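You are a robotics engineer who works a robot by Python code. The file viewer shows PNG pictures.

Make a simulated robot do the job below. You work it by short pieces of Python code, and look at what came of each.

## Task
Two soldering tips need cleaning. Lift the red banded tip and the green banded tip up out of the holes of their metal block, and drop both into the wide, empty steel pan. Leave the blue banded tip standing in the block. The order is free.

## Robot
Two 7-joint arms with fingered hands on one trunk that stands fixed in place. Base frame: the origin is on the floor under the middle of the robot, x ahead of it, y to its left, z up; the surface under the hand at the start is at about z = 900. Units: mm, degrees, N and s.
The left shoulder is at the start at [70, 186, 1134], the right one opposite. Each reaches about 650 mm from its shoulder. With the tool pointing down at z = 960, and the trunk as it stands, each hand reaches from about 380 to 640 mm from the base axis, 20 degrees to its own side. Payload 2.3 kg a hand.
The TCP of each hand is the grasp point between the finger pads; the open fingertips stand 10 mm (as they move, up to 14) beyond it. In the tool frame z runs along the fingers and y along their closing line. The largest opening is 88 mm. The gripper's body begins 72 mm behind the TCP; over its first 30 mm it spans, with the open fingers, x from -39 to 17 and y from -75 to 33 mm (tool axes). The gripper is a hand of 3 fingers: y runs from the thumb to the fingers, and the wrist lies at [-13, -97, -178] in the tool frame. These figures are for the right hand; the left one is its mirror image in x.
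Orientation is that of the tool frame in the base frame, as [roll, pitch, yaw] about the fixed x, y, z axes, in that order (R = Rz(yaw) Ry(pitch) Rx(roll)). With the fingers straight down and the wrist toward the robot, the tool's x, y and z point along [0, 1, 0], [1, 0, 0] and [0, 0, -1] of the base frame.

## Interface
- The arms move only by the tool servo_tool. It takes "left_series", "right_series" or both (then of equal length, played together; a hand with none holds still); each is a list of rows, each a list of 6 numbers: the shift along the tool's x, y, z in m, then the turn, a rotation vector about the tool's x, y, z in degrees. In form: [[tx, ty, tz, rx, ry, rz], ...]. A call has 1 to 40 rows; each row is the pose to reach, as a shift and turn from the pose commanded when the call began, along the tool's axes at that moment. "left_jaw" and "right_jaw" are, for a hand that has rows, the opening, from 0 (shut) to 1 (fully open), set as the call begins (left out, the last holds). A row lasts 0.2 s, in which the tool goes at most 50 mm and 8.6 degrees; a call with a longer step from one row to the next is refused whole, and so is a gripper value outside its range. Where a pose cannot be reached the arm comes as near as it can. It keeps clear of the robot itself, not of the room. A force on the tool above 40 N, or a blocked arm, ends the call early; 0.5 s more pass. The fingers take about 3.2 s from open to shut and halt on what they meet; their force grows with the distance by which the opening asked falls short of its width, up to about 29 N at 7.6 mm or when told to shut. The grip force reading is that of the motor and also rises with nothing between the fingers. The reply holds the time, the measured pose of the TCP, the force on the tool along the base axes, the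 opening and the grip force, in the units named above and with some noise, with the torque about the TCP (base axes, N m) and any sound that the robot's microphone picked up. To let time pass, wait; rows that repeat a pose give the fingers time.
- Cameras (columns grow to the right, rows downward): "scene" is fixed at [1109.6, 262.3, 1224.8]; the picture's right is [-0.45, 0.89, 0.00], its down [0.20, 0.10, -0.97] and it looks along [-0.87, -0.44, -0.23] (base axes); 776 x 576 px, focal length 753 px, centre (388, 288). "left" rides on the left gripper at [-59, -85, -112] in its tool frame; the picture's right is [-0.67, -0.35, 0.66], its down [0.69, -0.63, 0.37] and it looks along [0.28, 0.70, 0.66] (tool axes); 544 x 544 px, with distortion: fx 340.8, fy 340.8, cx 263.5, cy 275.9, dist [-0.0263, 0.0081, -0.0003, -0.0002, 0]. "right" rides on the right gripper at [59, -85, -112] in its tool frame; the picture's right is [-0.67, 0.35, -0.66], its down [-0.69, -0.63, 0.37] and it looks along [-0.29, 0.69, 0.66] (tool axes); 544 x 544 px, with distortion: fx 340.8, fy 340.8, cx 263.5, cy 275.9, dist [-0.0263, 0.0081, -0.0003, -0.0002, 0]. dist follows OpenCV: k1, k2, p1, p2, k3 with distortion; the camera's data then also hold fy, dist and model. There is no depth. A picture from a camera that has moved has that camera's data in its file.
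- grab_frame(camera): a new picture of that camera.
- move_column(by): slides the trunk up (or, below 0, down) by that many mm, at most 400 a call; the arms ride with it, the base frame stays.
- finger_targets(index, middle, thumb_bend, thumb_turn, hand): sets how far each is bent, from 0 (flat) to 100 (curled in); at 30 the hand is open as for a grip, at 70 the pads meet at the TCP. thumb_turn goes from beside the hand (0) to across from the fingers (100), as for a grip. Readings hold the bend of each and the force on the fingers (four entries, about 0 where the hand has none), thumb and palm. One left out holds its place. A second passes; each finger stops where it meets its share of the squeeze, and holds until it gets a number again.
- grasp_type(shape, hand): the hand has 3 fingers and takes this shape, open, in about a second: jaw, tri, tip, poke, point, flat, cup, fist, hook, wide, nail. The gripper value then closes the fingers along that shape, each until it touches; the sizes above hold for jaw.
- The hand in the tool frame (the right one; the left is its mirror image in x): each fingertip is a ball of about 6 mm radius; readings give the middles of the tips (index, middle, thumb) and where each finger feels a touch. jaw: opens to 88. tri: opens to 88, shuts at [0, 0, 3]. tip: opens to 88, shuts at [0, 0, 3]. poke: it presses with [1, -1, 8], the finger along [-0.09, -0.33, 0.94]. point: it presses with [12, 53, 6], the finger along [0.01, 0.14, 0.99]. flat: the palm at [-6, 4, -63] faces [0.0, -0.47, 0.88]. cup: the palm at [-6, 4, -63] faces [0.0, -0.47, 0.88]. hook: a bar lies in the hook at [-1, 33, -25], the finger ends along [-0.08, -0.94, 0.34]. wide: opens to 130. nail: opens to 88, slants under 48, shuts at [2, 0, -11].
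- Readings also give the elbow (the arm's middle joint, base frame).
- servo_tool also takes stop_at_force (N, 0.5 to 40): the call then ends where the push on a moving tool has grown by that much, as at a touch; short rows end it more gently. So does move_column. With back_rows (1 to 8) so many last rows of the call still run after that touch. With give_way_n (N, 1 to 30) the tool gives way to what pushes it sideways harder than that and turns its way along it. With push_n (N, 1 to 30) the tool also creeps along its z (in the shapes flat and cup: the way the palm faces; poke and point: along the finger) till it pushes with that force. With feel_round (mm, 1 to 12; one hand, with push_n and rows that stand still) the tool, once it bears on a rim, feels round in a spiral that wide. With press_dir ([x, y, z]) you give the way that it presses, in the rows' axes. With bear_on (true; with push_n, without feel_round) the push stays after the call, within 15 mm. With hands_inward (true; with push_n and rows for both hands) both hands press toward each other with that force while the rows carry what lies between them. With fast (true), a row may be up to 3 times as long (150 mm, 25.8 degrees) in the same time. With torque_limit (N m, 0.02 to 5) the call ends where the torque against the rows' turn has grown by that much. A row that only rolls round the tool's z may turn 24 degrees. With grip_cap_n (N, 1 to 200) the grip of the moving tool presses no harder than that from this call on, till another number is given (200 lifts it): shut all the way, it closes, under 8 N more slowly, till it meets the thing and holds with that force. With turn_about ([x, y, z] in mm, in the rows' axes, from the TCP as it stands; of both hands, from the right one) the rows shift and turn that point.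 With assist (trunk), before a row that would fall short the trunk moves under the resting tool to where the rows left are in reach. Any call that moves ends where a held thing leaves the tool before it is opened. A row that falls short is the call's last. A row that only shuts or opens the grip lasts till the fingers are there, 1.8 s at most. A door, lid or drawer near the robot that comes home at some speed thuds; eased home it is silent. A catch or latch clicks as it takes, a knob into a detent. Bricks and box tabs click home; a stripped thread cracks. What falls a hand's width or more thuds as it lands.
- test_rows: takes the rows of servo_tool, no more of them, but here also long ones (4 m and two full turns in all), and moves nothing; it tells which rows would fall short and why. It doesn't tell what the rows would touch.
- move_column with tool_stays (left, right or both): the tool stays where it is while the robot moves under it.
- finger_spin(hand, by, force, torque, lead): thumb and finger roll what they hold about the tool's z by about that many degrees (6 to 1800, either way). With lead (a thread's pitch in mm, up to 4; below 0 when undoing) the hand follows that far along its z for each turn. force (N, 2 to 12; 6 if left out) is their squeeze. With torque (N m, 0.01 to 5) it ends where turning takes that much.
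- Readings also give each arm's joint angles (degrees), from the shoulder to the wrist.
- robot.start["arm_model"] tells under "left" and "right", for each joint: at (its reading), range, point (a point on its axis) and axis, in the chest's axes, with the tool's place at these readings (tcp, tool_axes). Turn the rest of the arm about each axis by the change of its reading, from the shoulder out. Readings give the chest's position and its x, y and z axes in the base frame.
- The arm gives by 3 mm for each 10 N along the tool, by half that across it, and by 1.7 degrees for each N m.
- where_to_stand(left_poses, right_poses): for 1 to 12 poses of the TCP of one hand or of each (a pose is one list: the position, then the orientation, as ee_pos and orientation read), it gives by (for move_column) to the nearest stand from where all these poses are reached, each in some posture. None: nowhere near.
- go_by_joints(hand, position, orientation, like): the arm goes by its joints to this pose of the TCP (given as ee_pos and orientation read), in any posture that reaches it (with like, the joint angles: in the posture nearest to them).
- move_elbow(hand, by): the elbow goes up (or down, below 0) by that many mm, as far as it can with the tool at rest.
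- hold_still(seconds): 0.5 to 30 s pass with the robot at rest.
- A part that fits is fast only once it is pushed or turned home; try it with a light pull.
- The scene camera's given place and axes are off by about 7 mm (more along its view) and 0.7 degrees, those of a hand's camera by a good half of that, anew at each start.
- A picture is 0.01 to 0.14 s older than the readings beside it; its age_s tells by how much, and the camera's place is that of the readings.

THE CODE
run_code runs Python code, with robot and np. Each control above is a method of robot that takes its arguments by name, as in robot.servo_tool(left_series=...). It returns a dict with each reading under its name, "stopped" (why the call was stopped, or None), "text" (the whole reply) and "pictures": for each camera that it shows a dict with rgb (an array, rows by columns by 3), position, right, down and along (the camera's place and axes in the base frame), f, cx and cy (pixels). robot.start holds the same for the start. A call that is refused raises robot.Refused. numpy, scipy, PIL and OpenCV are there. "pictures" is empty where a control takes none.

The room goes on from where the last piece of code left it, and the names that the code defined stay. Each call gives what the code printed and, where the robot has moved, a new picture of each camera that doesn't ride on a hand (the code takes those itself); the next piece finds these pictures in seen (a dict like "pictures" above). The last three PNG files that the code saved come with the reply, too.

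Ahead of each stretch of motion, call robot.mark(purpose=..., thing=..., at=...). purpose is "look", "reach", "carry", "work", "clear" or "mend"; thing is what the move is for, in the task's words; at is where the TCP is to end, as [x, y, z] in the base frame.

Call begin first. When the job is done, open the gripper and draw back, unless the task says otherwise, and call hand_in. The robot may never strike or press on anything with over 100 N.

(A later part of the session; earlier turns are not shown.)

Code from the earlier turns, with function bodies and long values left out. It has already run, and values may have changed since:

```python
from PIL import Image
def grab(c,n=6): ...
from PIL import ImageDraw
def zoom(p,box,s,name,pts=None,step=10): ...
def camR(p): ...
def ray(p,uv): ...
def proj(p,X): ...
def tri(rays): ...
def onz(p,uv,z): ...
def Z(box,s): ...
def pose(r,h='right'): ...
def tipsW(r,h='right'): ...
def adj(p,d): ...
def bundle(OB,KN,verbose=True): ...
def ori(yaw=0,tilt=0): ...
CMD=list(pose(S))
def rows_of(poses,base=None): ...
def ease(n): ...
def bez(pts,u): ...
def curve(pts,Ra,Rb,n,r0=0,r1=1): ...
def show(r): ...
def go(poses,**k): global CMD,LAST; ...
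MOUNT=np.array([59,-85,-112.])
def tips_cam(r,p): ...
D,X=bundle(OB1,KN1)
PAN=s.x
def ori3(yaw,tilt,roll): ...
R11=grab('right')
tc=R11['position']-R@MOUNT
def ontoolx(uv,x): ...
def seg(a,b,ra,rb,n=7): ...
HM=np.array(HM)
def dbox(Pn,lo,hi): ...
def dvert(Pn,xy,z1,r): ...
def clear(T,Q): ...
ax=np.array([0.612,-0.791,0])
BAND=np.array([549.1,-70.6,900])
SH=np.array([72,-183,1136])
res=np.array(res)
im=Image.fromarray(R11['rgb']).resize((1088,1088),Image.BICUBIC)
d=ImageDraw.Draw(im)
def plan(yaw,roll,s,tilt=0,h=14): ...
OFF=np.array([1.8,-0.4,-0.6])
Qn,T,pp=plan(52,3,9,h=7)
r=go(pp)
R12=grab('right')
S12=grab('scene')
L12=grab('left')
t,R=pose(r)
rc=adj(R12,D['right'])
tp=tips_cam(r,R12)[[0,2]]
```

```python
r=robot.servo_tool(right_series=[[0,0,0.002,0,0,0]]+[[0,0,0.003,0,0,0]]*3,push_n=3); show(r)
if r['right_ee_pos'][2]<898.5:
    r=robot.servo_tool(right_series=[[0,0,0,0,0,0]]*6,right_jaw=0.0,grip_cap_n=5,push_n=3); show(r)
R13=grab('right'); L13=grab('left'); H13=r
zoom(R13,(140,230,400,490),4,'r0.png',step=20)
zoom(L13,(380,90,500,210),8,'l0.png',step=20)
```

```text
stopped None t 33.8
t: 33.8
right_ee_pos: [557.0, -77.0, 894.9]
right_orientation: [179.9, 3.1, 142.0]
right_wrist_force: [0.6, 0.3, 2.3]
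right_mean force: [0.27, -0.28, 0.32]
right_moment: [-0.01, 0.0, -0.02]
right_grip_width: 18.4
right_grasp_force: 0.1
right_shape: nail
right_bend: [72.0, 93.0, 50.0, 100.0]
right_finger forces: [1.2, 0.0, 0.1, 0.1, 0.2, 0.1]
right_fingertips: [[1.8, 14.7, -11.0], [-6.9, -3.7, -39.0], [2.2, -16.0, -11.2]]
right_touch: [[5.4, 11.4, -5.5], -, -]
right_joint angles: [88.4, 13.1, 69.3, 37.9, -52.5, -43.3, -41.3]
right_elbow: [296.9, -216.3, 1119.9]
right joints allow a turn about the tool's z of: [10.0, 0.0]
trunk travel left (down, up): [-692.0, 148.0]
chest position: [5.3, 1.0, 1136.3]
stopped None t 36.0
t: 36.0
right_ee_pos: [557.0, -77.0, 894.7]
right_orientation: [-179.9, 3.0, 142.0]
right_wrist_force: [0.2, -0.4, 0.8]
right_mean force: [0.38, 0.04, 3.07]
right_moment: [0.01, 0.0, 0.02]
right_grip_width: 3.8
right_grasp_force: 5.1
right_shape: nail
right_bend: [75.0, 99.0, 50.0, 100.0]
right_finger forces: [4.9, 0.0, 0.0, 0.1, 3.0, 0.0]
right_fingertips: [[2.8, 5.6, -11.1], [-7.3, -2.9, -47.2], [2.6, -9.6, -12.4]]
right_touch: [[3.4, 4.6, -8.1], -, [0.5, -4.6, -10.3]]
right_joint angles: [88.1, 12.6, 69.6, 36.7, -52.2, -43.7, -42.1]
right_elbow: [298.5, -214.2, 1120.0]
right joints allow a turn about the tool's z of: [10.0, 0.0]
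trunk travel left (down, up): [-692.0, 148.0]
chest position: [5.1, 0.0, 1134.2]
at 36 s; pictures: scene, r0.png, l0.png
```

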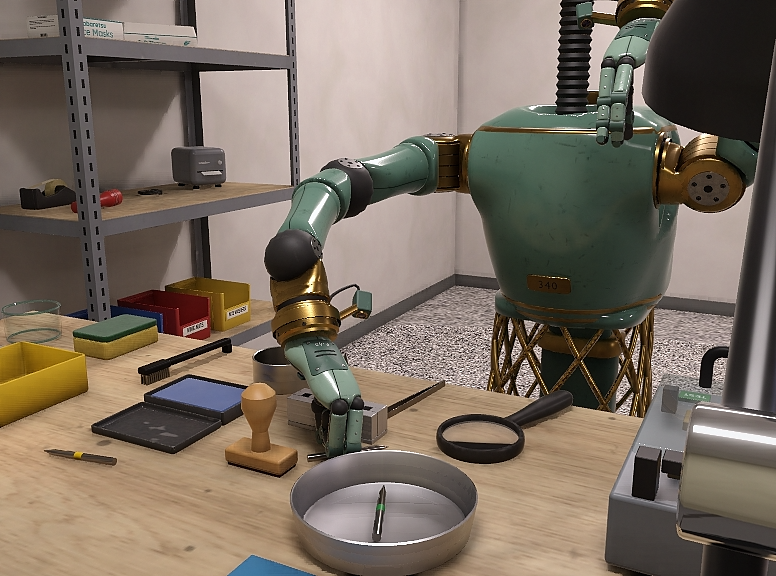

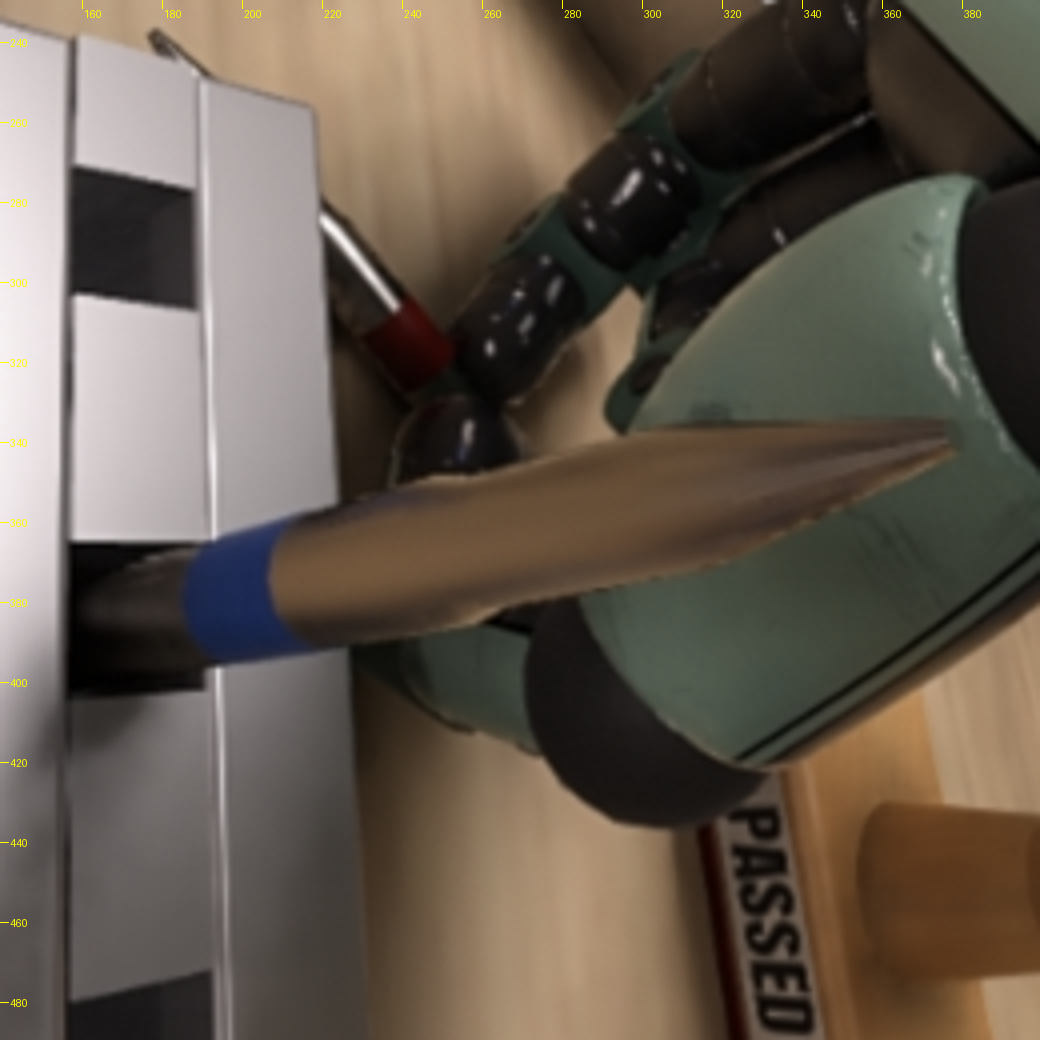

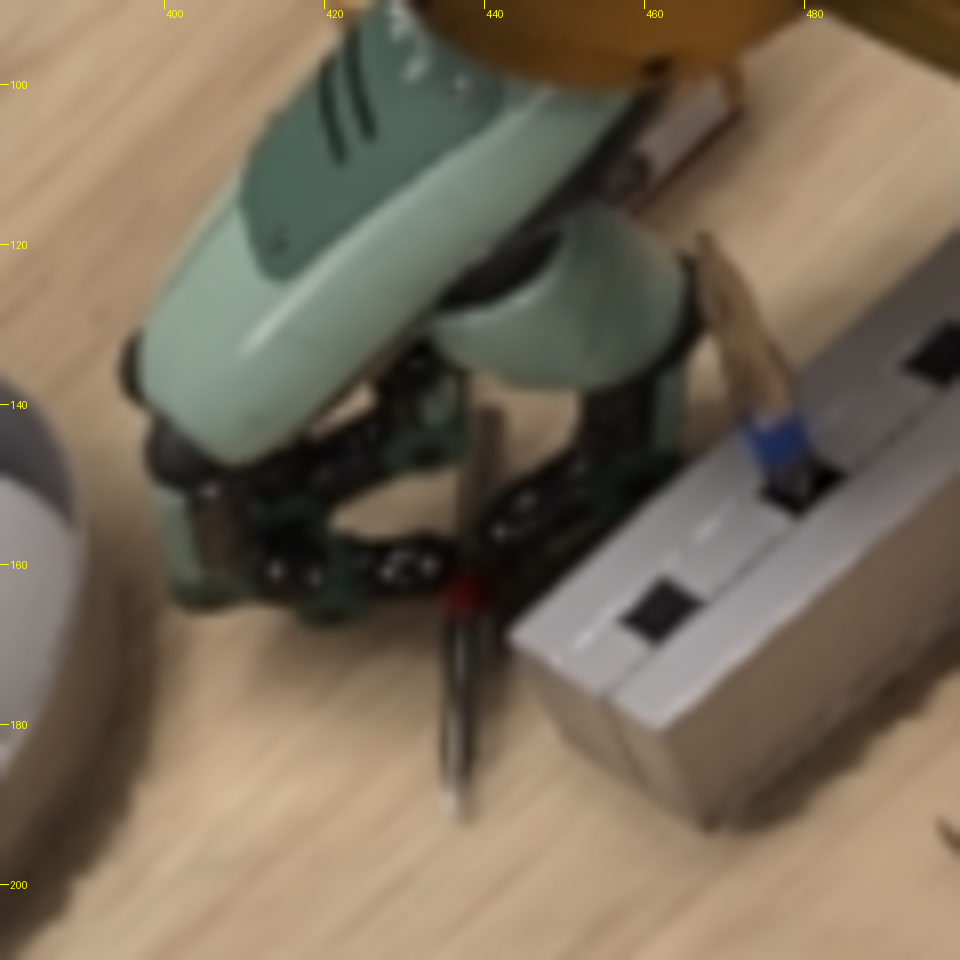

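```python
CMD=[np.array([CMD[0][0]+0.3,CMD[0][1]-0.2,893.5]),Qn]
robot.mark(purpose='carry',thing='red banded tip',at=[630,-5,925])
LU=CMD[0]+[2,1,40]
r=go([(CMD[0]+(LU-CMD[0])*u,Qn) for u in (0.08,0.24,0.44,0.64,0.84,1)])
R14=grab('right'); L14=grab('left'); H14=r
zoom(R14,(140,230,400,490),4,'r0.png',step=20)
zoom(L14,(380,70,500,190),8,'l0.png',step=20)
```

```text
stopped None t 37.7
t: 37.7
right_ee_pos: [558.8, -76.7, 933.3]
right_orientation: [-180.0, 3.1, 142.0]
right_wrist_force: [0.6, -1.1, 0.2]
right_moment: [0.01, 0.01, 0.01]
right_grip_width: 1.9
right_grasp_force: 4.5
right_shape: nail
right_bend: [75.0, 100.0, 50.0, 100.0]
right_finger forces: [3.9, 0.1, 0.0, 0.0, 4.1, 0.1]
right_fingertips: [[3.3, 6.2, -10.2], [-6.8, -1.6, -48.1], [2.1, -9.2, -9.8]]
right_touch: [[1.0, 2.0, -7.1], -, [1.3, -4.1, -8.2]]
right_joint angles: [94.3, 14.1, 68.2, 40.6, -51.8, -46.7, -38.2]
right_elbow: [296.4, -221.6, 1141.7]
right joints allow a turn about the tool's z of: [90.0, 0.0]
trunk travel left (down, up): [-692.0, 148.0]
chest position: [5.4, 1.3, 1134.4]
at 38 s; pictures: scene, r0.png, l0.png
```

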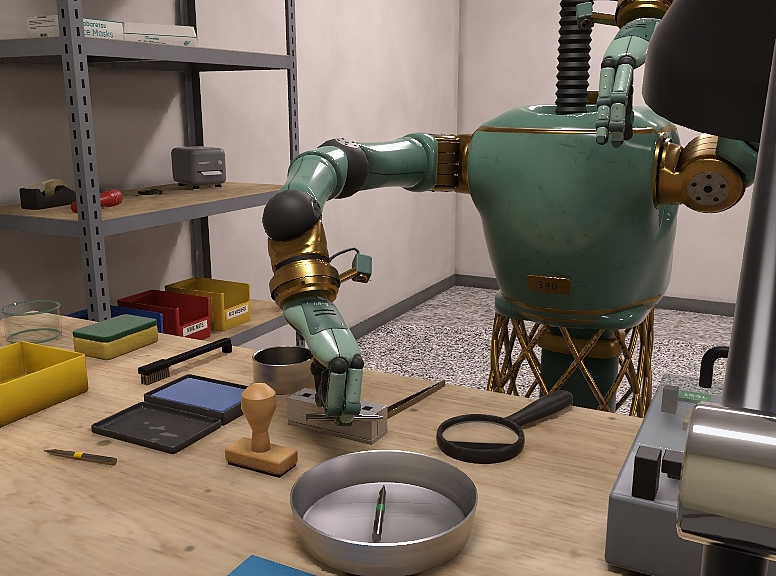

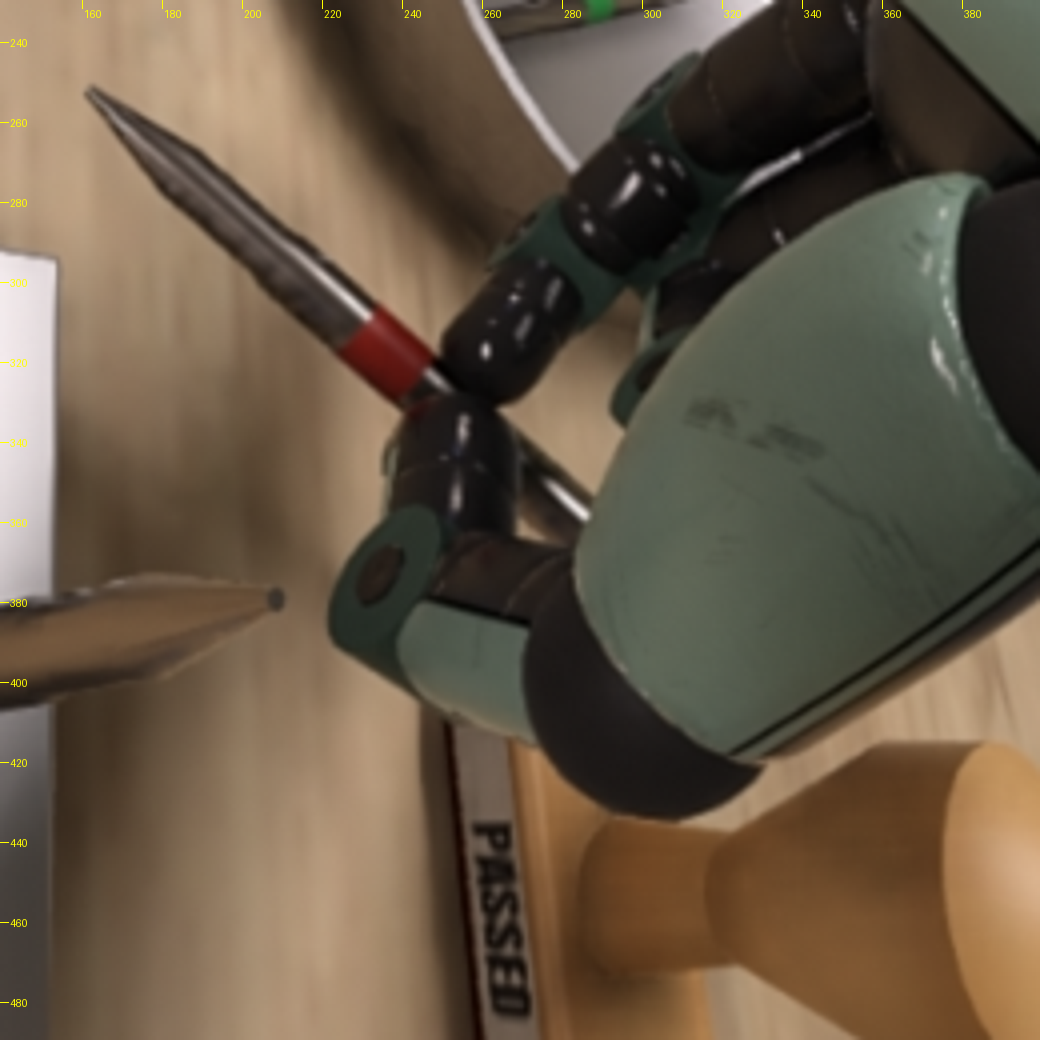

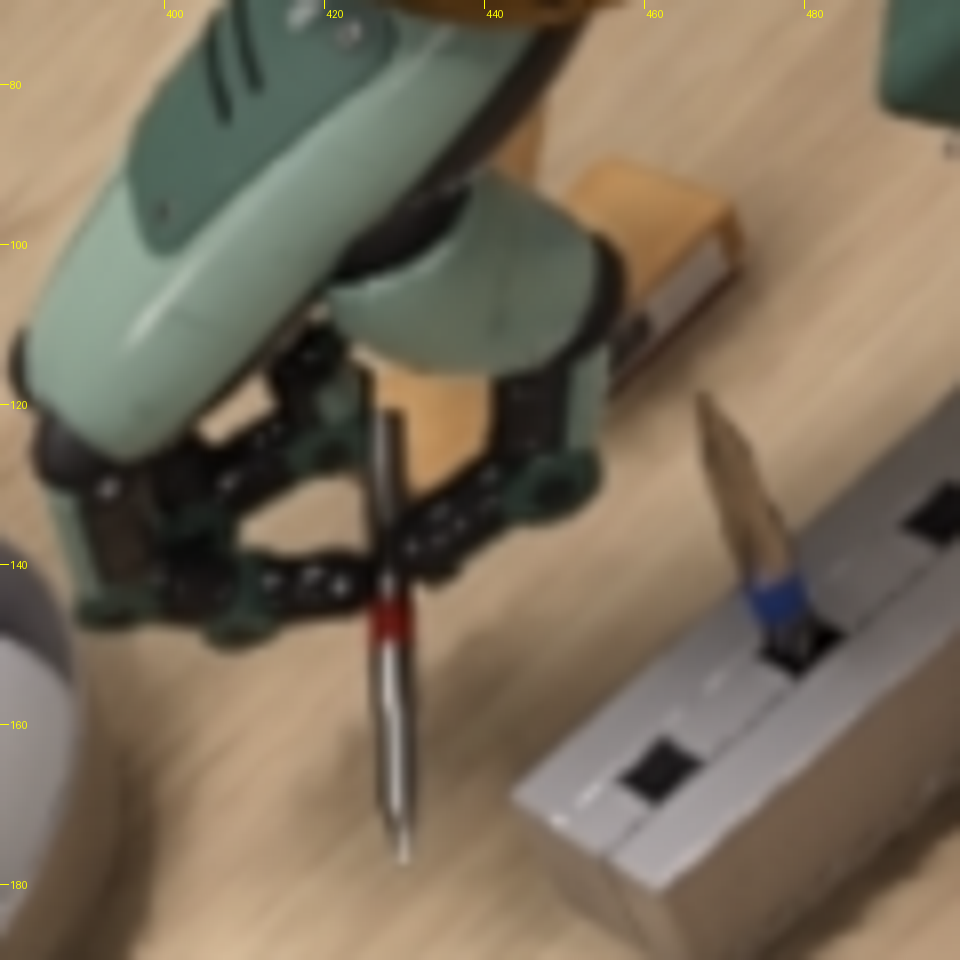

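```python
sc=adj(S12,D['scene']); ga,gb=onz(sc,(383,485),905),onz(sc,(376.5,538),905); print(ga,gb)
rad=np.array([np.cos(np.radians(20)),np.sin(np.radians(20)),0]); lat=np.array([-rad[1],rad[0],0]); PC=np.r_[PAN[:2],0]
print((ga-PC)@rad,(ga-PC)@lat,(gb-PC)@rad,(gb-PC)@lat)
def plan2(rr,zz,tilt,yaw=20,ll=2):
    Qd=ori3(yaw,tilt,0); Td=PC+rad*rr+lat*ll+[0,0,zz]-Qd@[2,-1.5,-8]
    return Qd,Td,curve([CMD[0],CMD[0]+[8,22,32],Td+[-15,-12,55],Td+OFF],CMD[1],Qd,13,0,0.85)
for rr,zz,tilt in [(-12,932,33),(-15,934,30),(-20,937,28),(-10,932,35)]:
    Qd,Td,pd=plan2(rr,zz,tilt)
    low=((HM[:,:3]@Qd.T+Td)[:,2]-HM[:,3]).min()
    print(rr,zz,tilt,Td,clear(Td,Qd),low,np.linalg.norm(Td+Qd@[-13,-97,-178]-SH),np.min([clear(p-OFF,q) for p,q in pd],0))
    print(robot.test_rows(right_series=rows_of(pd))['text'])
```

```text
[591.1  -9.7 905. ] [664.7  22.9 905. ]
-57.50292576219552 -8.027473406817537 22.74988111482096 -2.5719600380346375
-12 932 33 [636.4  15.3 926.1] [38.2 19.8 71.6  2. ] 914.3403511577645 435.4093746045574 [22.9 15.  35.1  2. ]
every row is in reach
right fingertips at the last pose, as now bent (base frame): [[635.0, 17.0, 938.0], [613.0, -1.0, 965.0], [623.0, 12.0, 930.0]]
-15 934 30 [633.3  14.2 927.8] [46.7 25.1 73.5  3.3] 918.2583302491978 434.61250362385385 [22.9 15.1 35.1  3.3]
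every row is in reach
right fingertips at the last pose, as now bent (base frame): [[633.0, 17.0, 939.0], [612.0, -2.0, 968.0], [620.0, 11.0, 933.0]]
-20 937 28 [628.4  12.4 930.6] [53.7 28.7 75.8  3. ] 922.5468140096599 431.2320545495598 [22.9 15.1 35.1  3. ]
every row is in reach
right fingertips at the last pose, as now bent (base frame): [[628.0, 15.0, 942.0], [608.0, -3.0, 972.0], [615.0, 9.0, 936.0]]
-10 932 35 [638.5  16.1 926.3] [33.8 17.3 70.7  1.9] 913.0738013034703 436.01940832296026 [22.9 15.  35.1  1.9]
every row is in reach
right fingertips at the last pose, as now bent (base frame): [[637.0, 18.0, 938.0], [614.0, -1.0, 964.0], [625.0, 13.0, 930.0]]
at 38 s; pictures: scene
```

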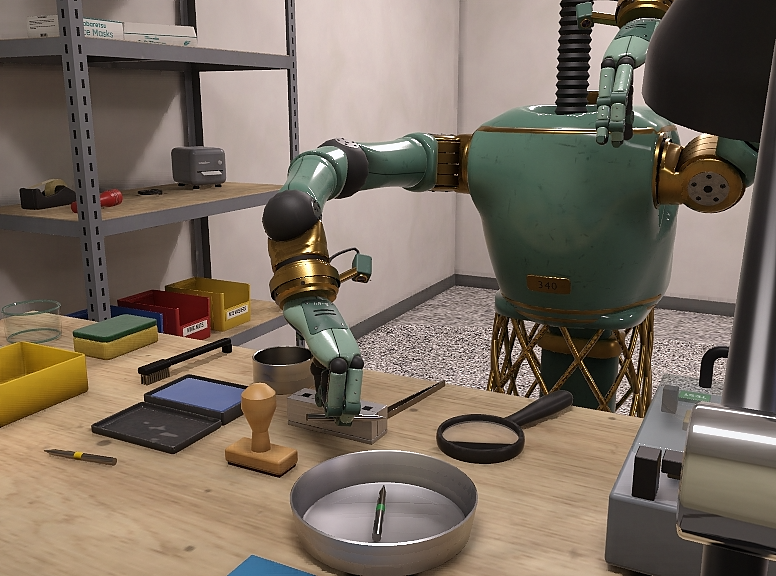

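```python
Qd,Td,pd=plan2(-14,937,30,ll=0)
print(clear(Td,Qd))
robot.mark(purpose='carry',thing='red banded tip',at=Td.tolist())
r=go(pd)
R15=grab('right')
Image.fromarray(R15['rgb']).resize((816,816),Image.BICUBIC).save('r0.png')
```

```text
[49.3 25.7 72.7  6.2]
stopped None t 40.8
t: 40.8
right_ee_pos: [635.4, 12.0, 930.5]
right_orientation: [150.2, 0.3, 110.0]
right_wrist_force: [0.6, 0.2, 0.6]
right_moment: [-0.01, -0.02, 0.05]
right_grip_width: 1.8
right_grasp_force: 5.0
right_shape: nail
right_bend: [75.0, 100.0, 50.0, 100.0]
right_finger forces: [4.4, 0.0, 0.0, 0.0, 4.5, 0.0]
right_fingertips: [[3.2, 4.6, -9.6], [-6.8, -1.6, -48.1], [1.9, -8.7, -11.7]]
right_touch: [[0.9, 0.8, -7.4], -, [1.1, -5.3, -8.9]]
right_joint angles: [94.5, -20.1, -7.7, 36.1, -23.2, 10.1, 30.9]
right_elbow: [284.2, -111.5, 1129.7]
right joints allow a turn about the tool's z of: [0.0, 0.0]
trunk travel left (down, up): [-692.0, 148.0]
chest position: [6.1, 1.2, 1135.2]
at 41 s; pictures: scene, r0.png
```

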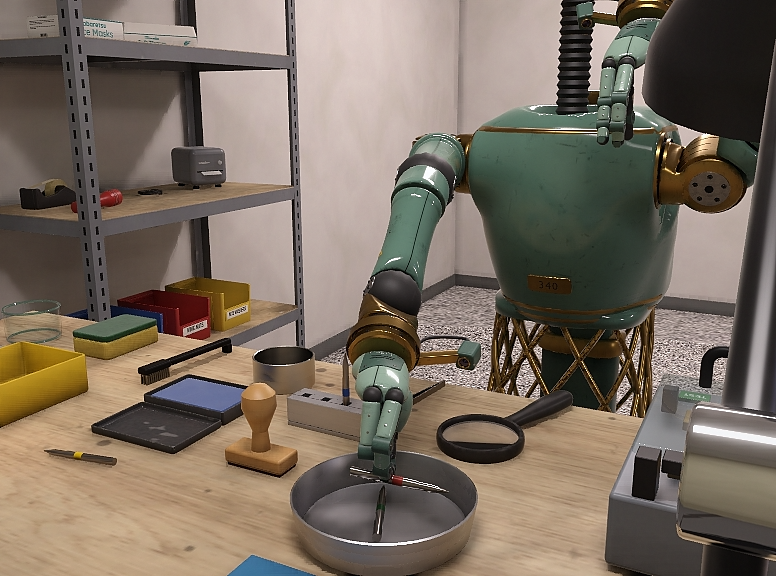

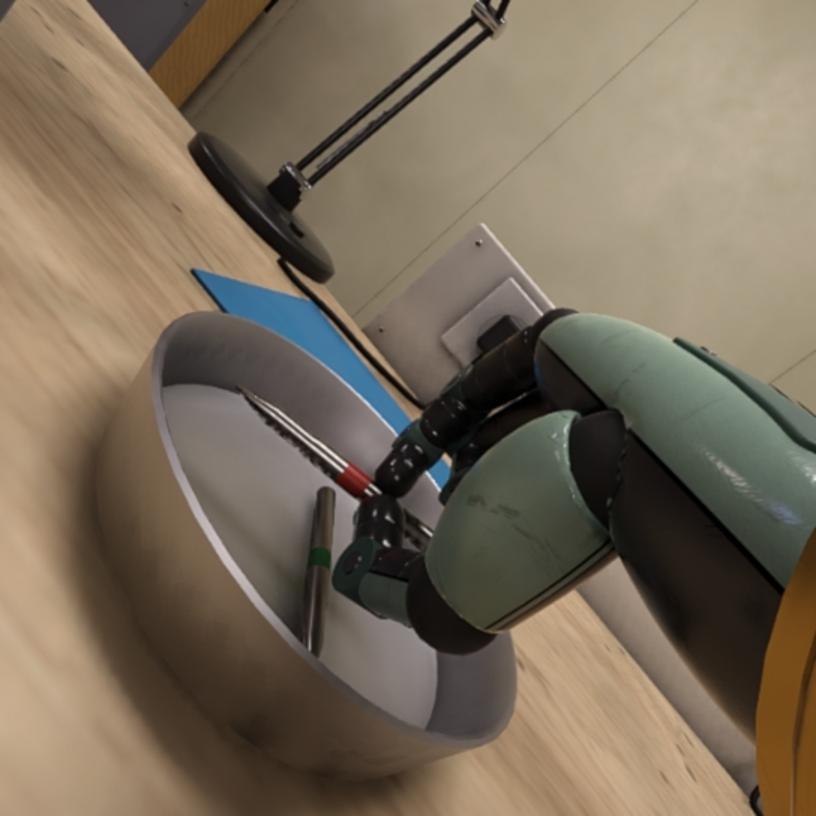

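```python
robot.mark(purpose='clear',thing='red banded tip',at=Td.tolist())
r=go([tuple(CMD)],right_jaw=0.24)
R16=grab('right')
Image.fromarray(R16['rgb']).resize((816,816),Image.BICUBIC).save('r0.png')
END=np.array([520,-90,1085.]); QE=ori3(10,25,0)
pe=curve([CMD[0],CMD[0]+[-3,-3,70],[585,-30,1070],END],Qd,QE,10,0.2,1)
print(np.min([clear(p-OFF,q) for p,q in pe],0)); print(robot.test_rows(right_series=rows_of(pe))['text'])
```

```text
stopped None t 42.3
t: 42.3
right_ee_pos: [635.6, 12.5, 930.8]
right_orientation: [150.2, 0.3, 110.0]
right_wrist_force: [-0.3, 0.4, 0.3]
right_mean force: [0.1, 0.12, 0.03]
right_moment: [-0.01, 0.04, 0.0]
right_grip_width: 21.2
right_grasp_force: 0.0
right_shape: nail
right_bend: [71.0, 93.0, 50.0, 100.0]
right_finger forces: [0.0, 0.0, 0.0, 0.0, 0.0, 0.0]
right_fingertips: [[1.9, 17.5, -10.7], [-6.6, -2.4, -40.5], [2.1, -17.3, -12.3]]
right_joint angles: [94.4, -20.0, -7.5, 35.8, -23.4, 9.8, 30.9]
right_elbow: [284.2, -111.5, 1129.7]
right joints allow a turn about the tool's z of: [0.0, 0.0]
trunk travel left (down, up): [-692.0, 148.0]
chest position: [6.0, 1.2, 1135.2]
[54.9 28.9 74.7  9.8]
every row is in reach
right fingertips at the last pose, as now bent (base frame): [[529.0, -86.0, 1102.0], [500.0, -100.0, 1120.0], [498.0, -92.0, 1089.0]]
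at 44 s; pictures: scene, r0.png
```

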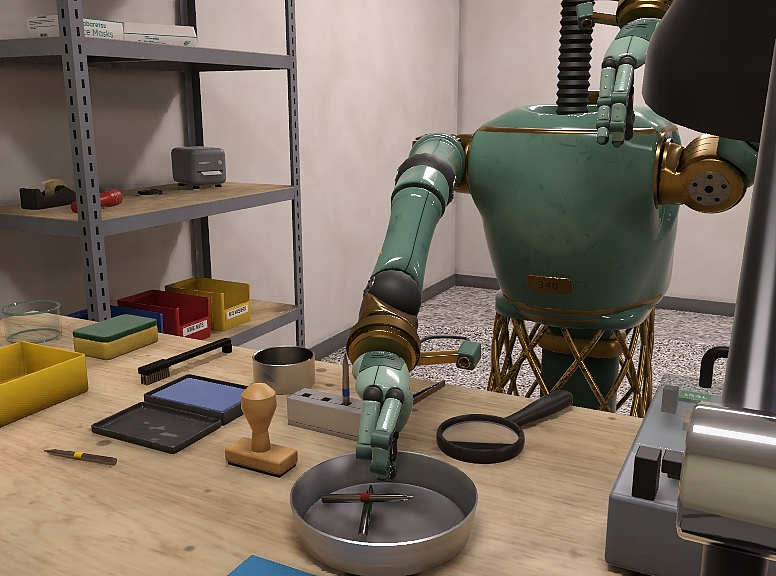

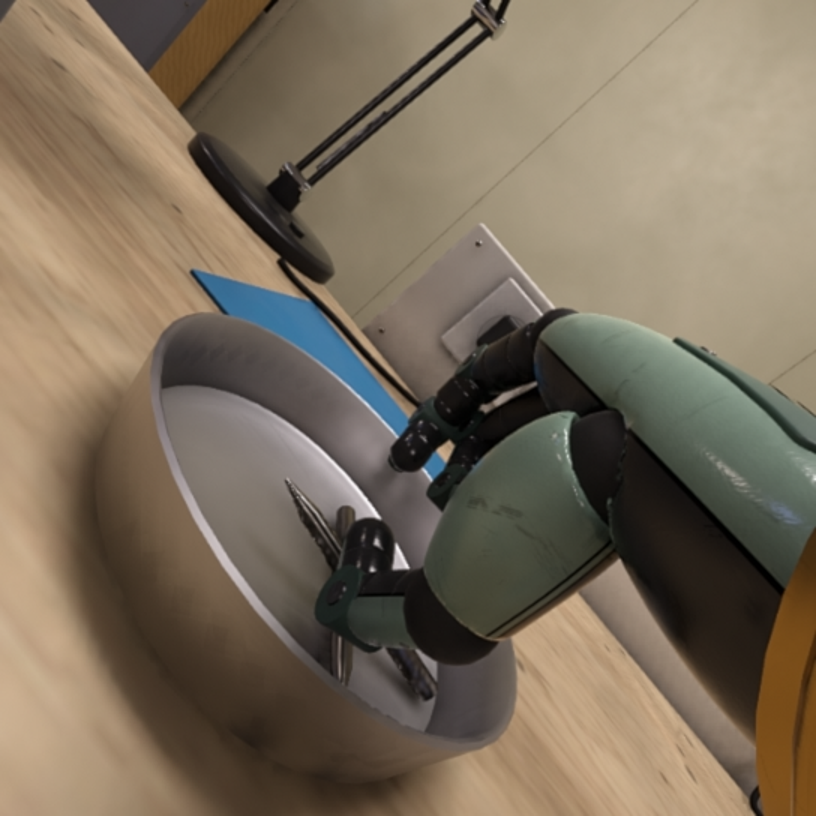

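```python
robot.mark(purpose='clear',thing='red banded tip',at=END.tolist())
r=go(pe,right_jaw=1.0)
S17=grab('scene'); L17=grab('left')
zoom(S17,(210,330,500,576),4,'s0.png',step=20)
zoom(L17,(290,60,544,240),4,'l0.png',step=20)
```

```text
stopped None t 46.6
t: 46.6
right_ee_pos: [519.0, -89.5, 1086.5]
right_orientation: [155.2, 0.2, 100.0]
right_wrist_force: [-0.1, 0.1, 0.0]
right_moment: [0.0, 0.02, -0.02]
right_grip_width: 81.8
right_grasp_force: 0.0
right_shape: nail
right_bend: [33.0, 93.0, 24.0, 97.0]
right_finger forces: [0.1, 0.1, 0.1, 0.0, 0.1, 0.0]
right_fingertips: [[-0.4, 46.1, 2.9], [-6.6, -2.4, -40.5], [-0.4, -49.6, 1.8]]
right_joint angles: [156.0, -13.3, 2.8, 106.7, -25.0, 16.0, 32.9]
right_elbow: [184.1, -132.6, 1329.3]
right joints allow a turn about the tool's z of: [0.0, -30.0]
trunk travel left (down, up): [-692.0, 148.0]
chest position: [4.5, 2.2, 1135.1]
at 50 s; pictures: scene, s0.png, l0.png
```

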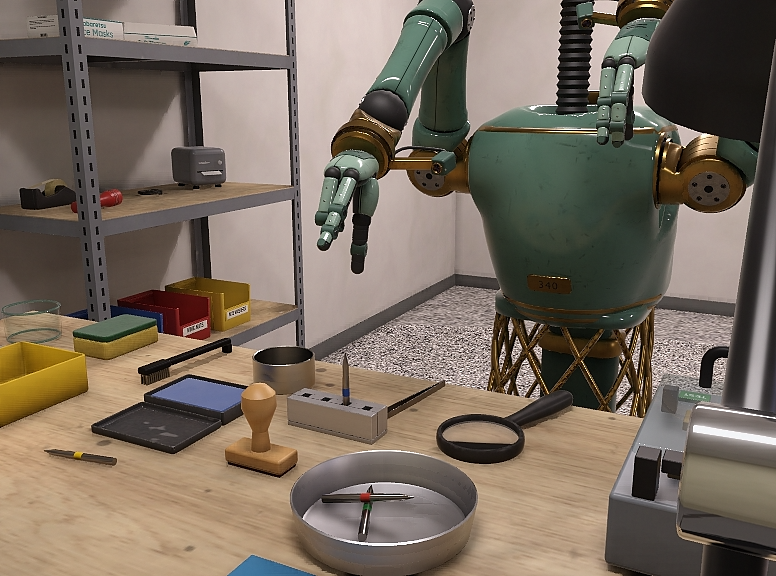

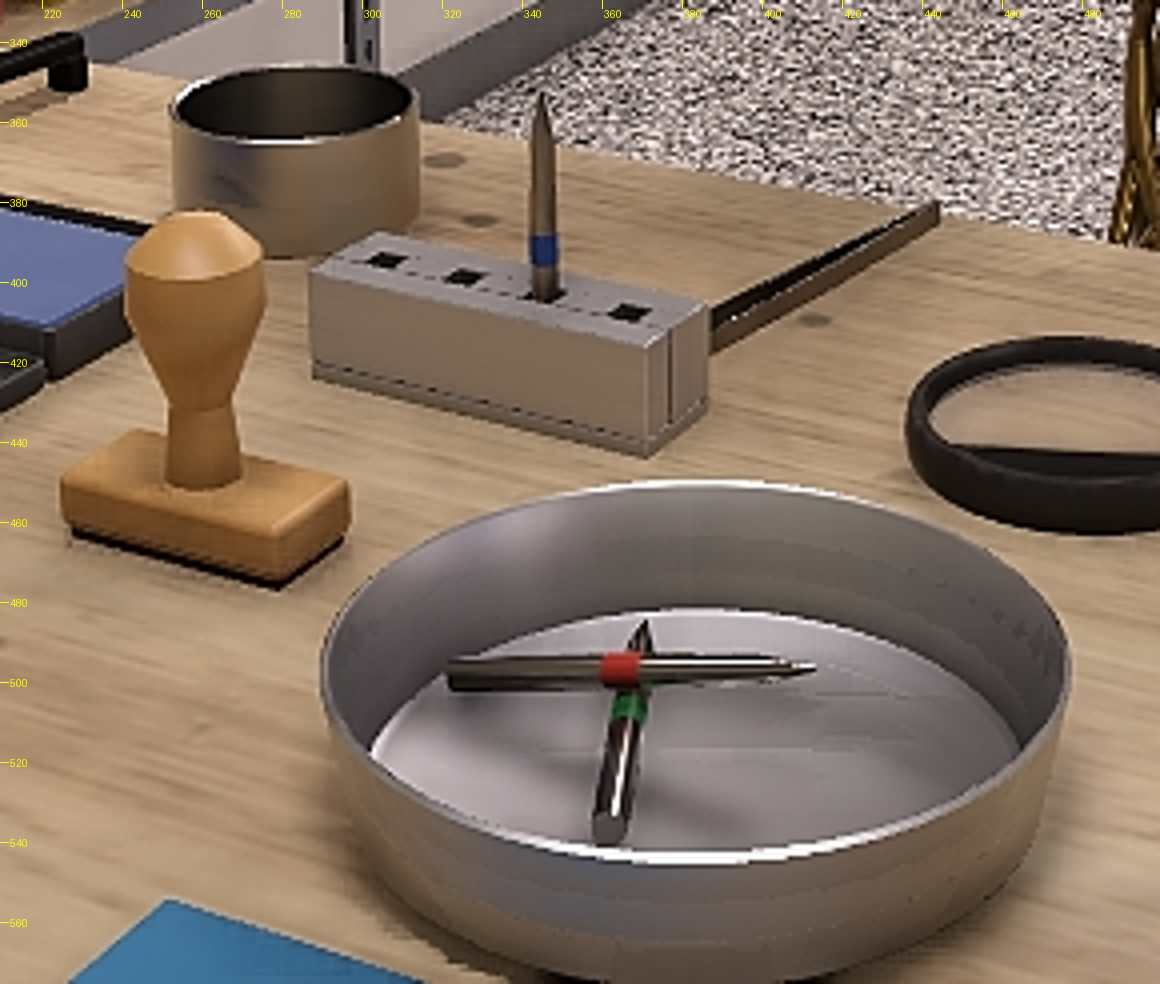

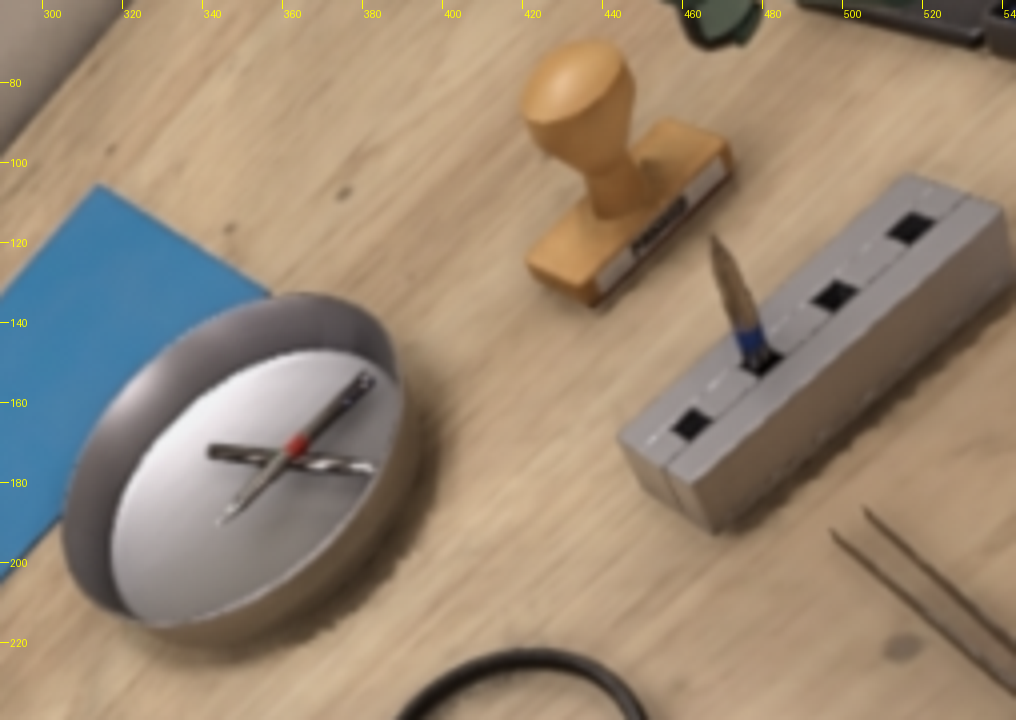

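```python
A=grab('scene')
r=robot.hold_still(seconds=2); print(r['t'])
B=grab('scene')
for p in (S17,A,B):
    c=p['rgb'][470:550,300:440].astype(float)
    m=(c[...,0]>1.8*c[...,1])&(c[...,0]>90); ys,xs=np.nonzero(m); print(xs.mean(),ys.mean(),m.sum())
Image.fromarray(np.vstack([p['rgb'][475:548,300:440] for p in (S17,A,B)])).resize((700,1095),Image.BICUBIC).save('s0.png')
```

```text
55.0
64.73076923076923 25.76923076923077 52
64.6470588235294 25.784313725490197 51
64.6470588235294 25.784313725490197 51
at 56 s; pictures: scene, s0.png
```

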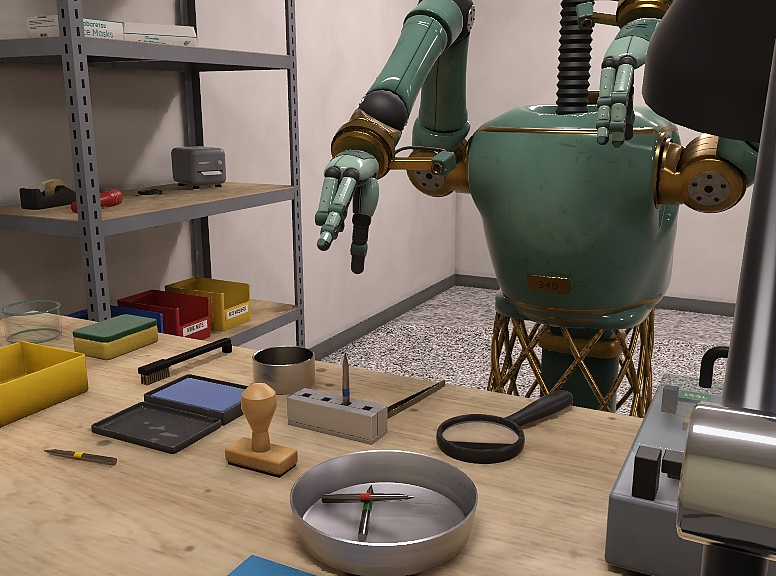

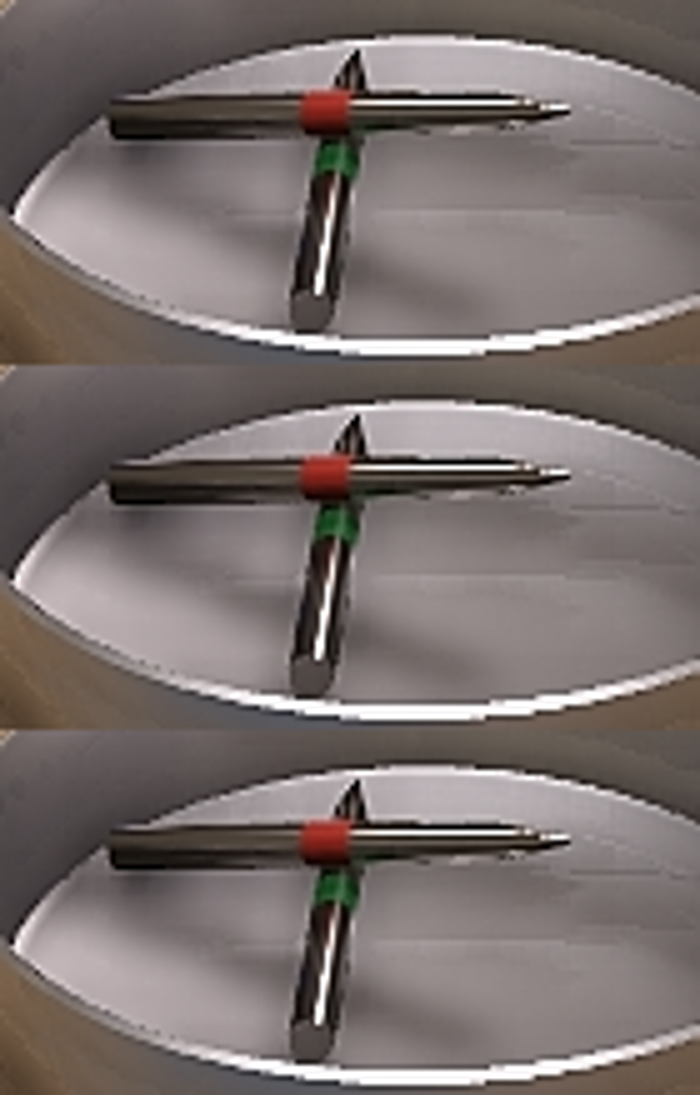

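Request:
hand_in()

```text
Handed in.
```

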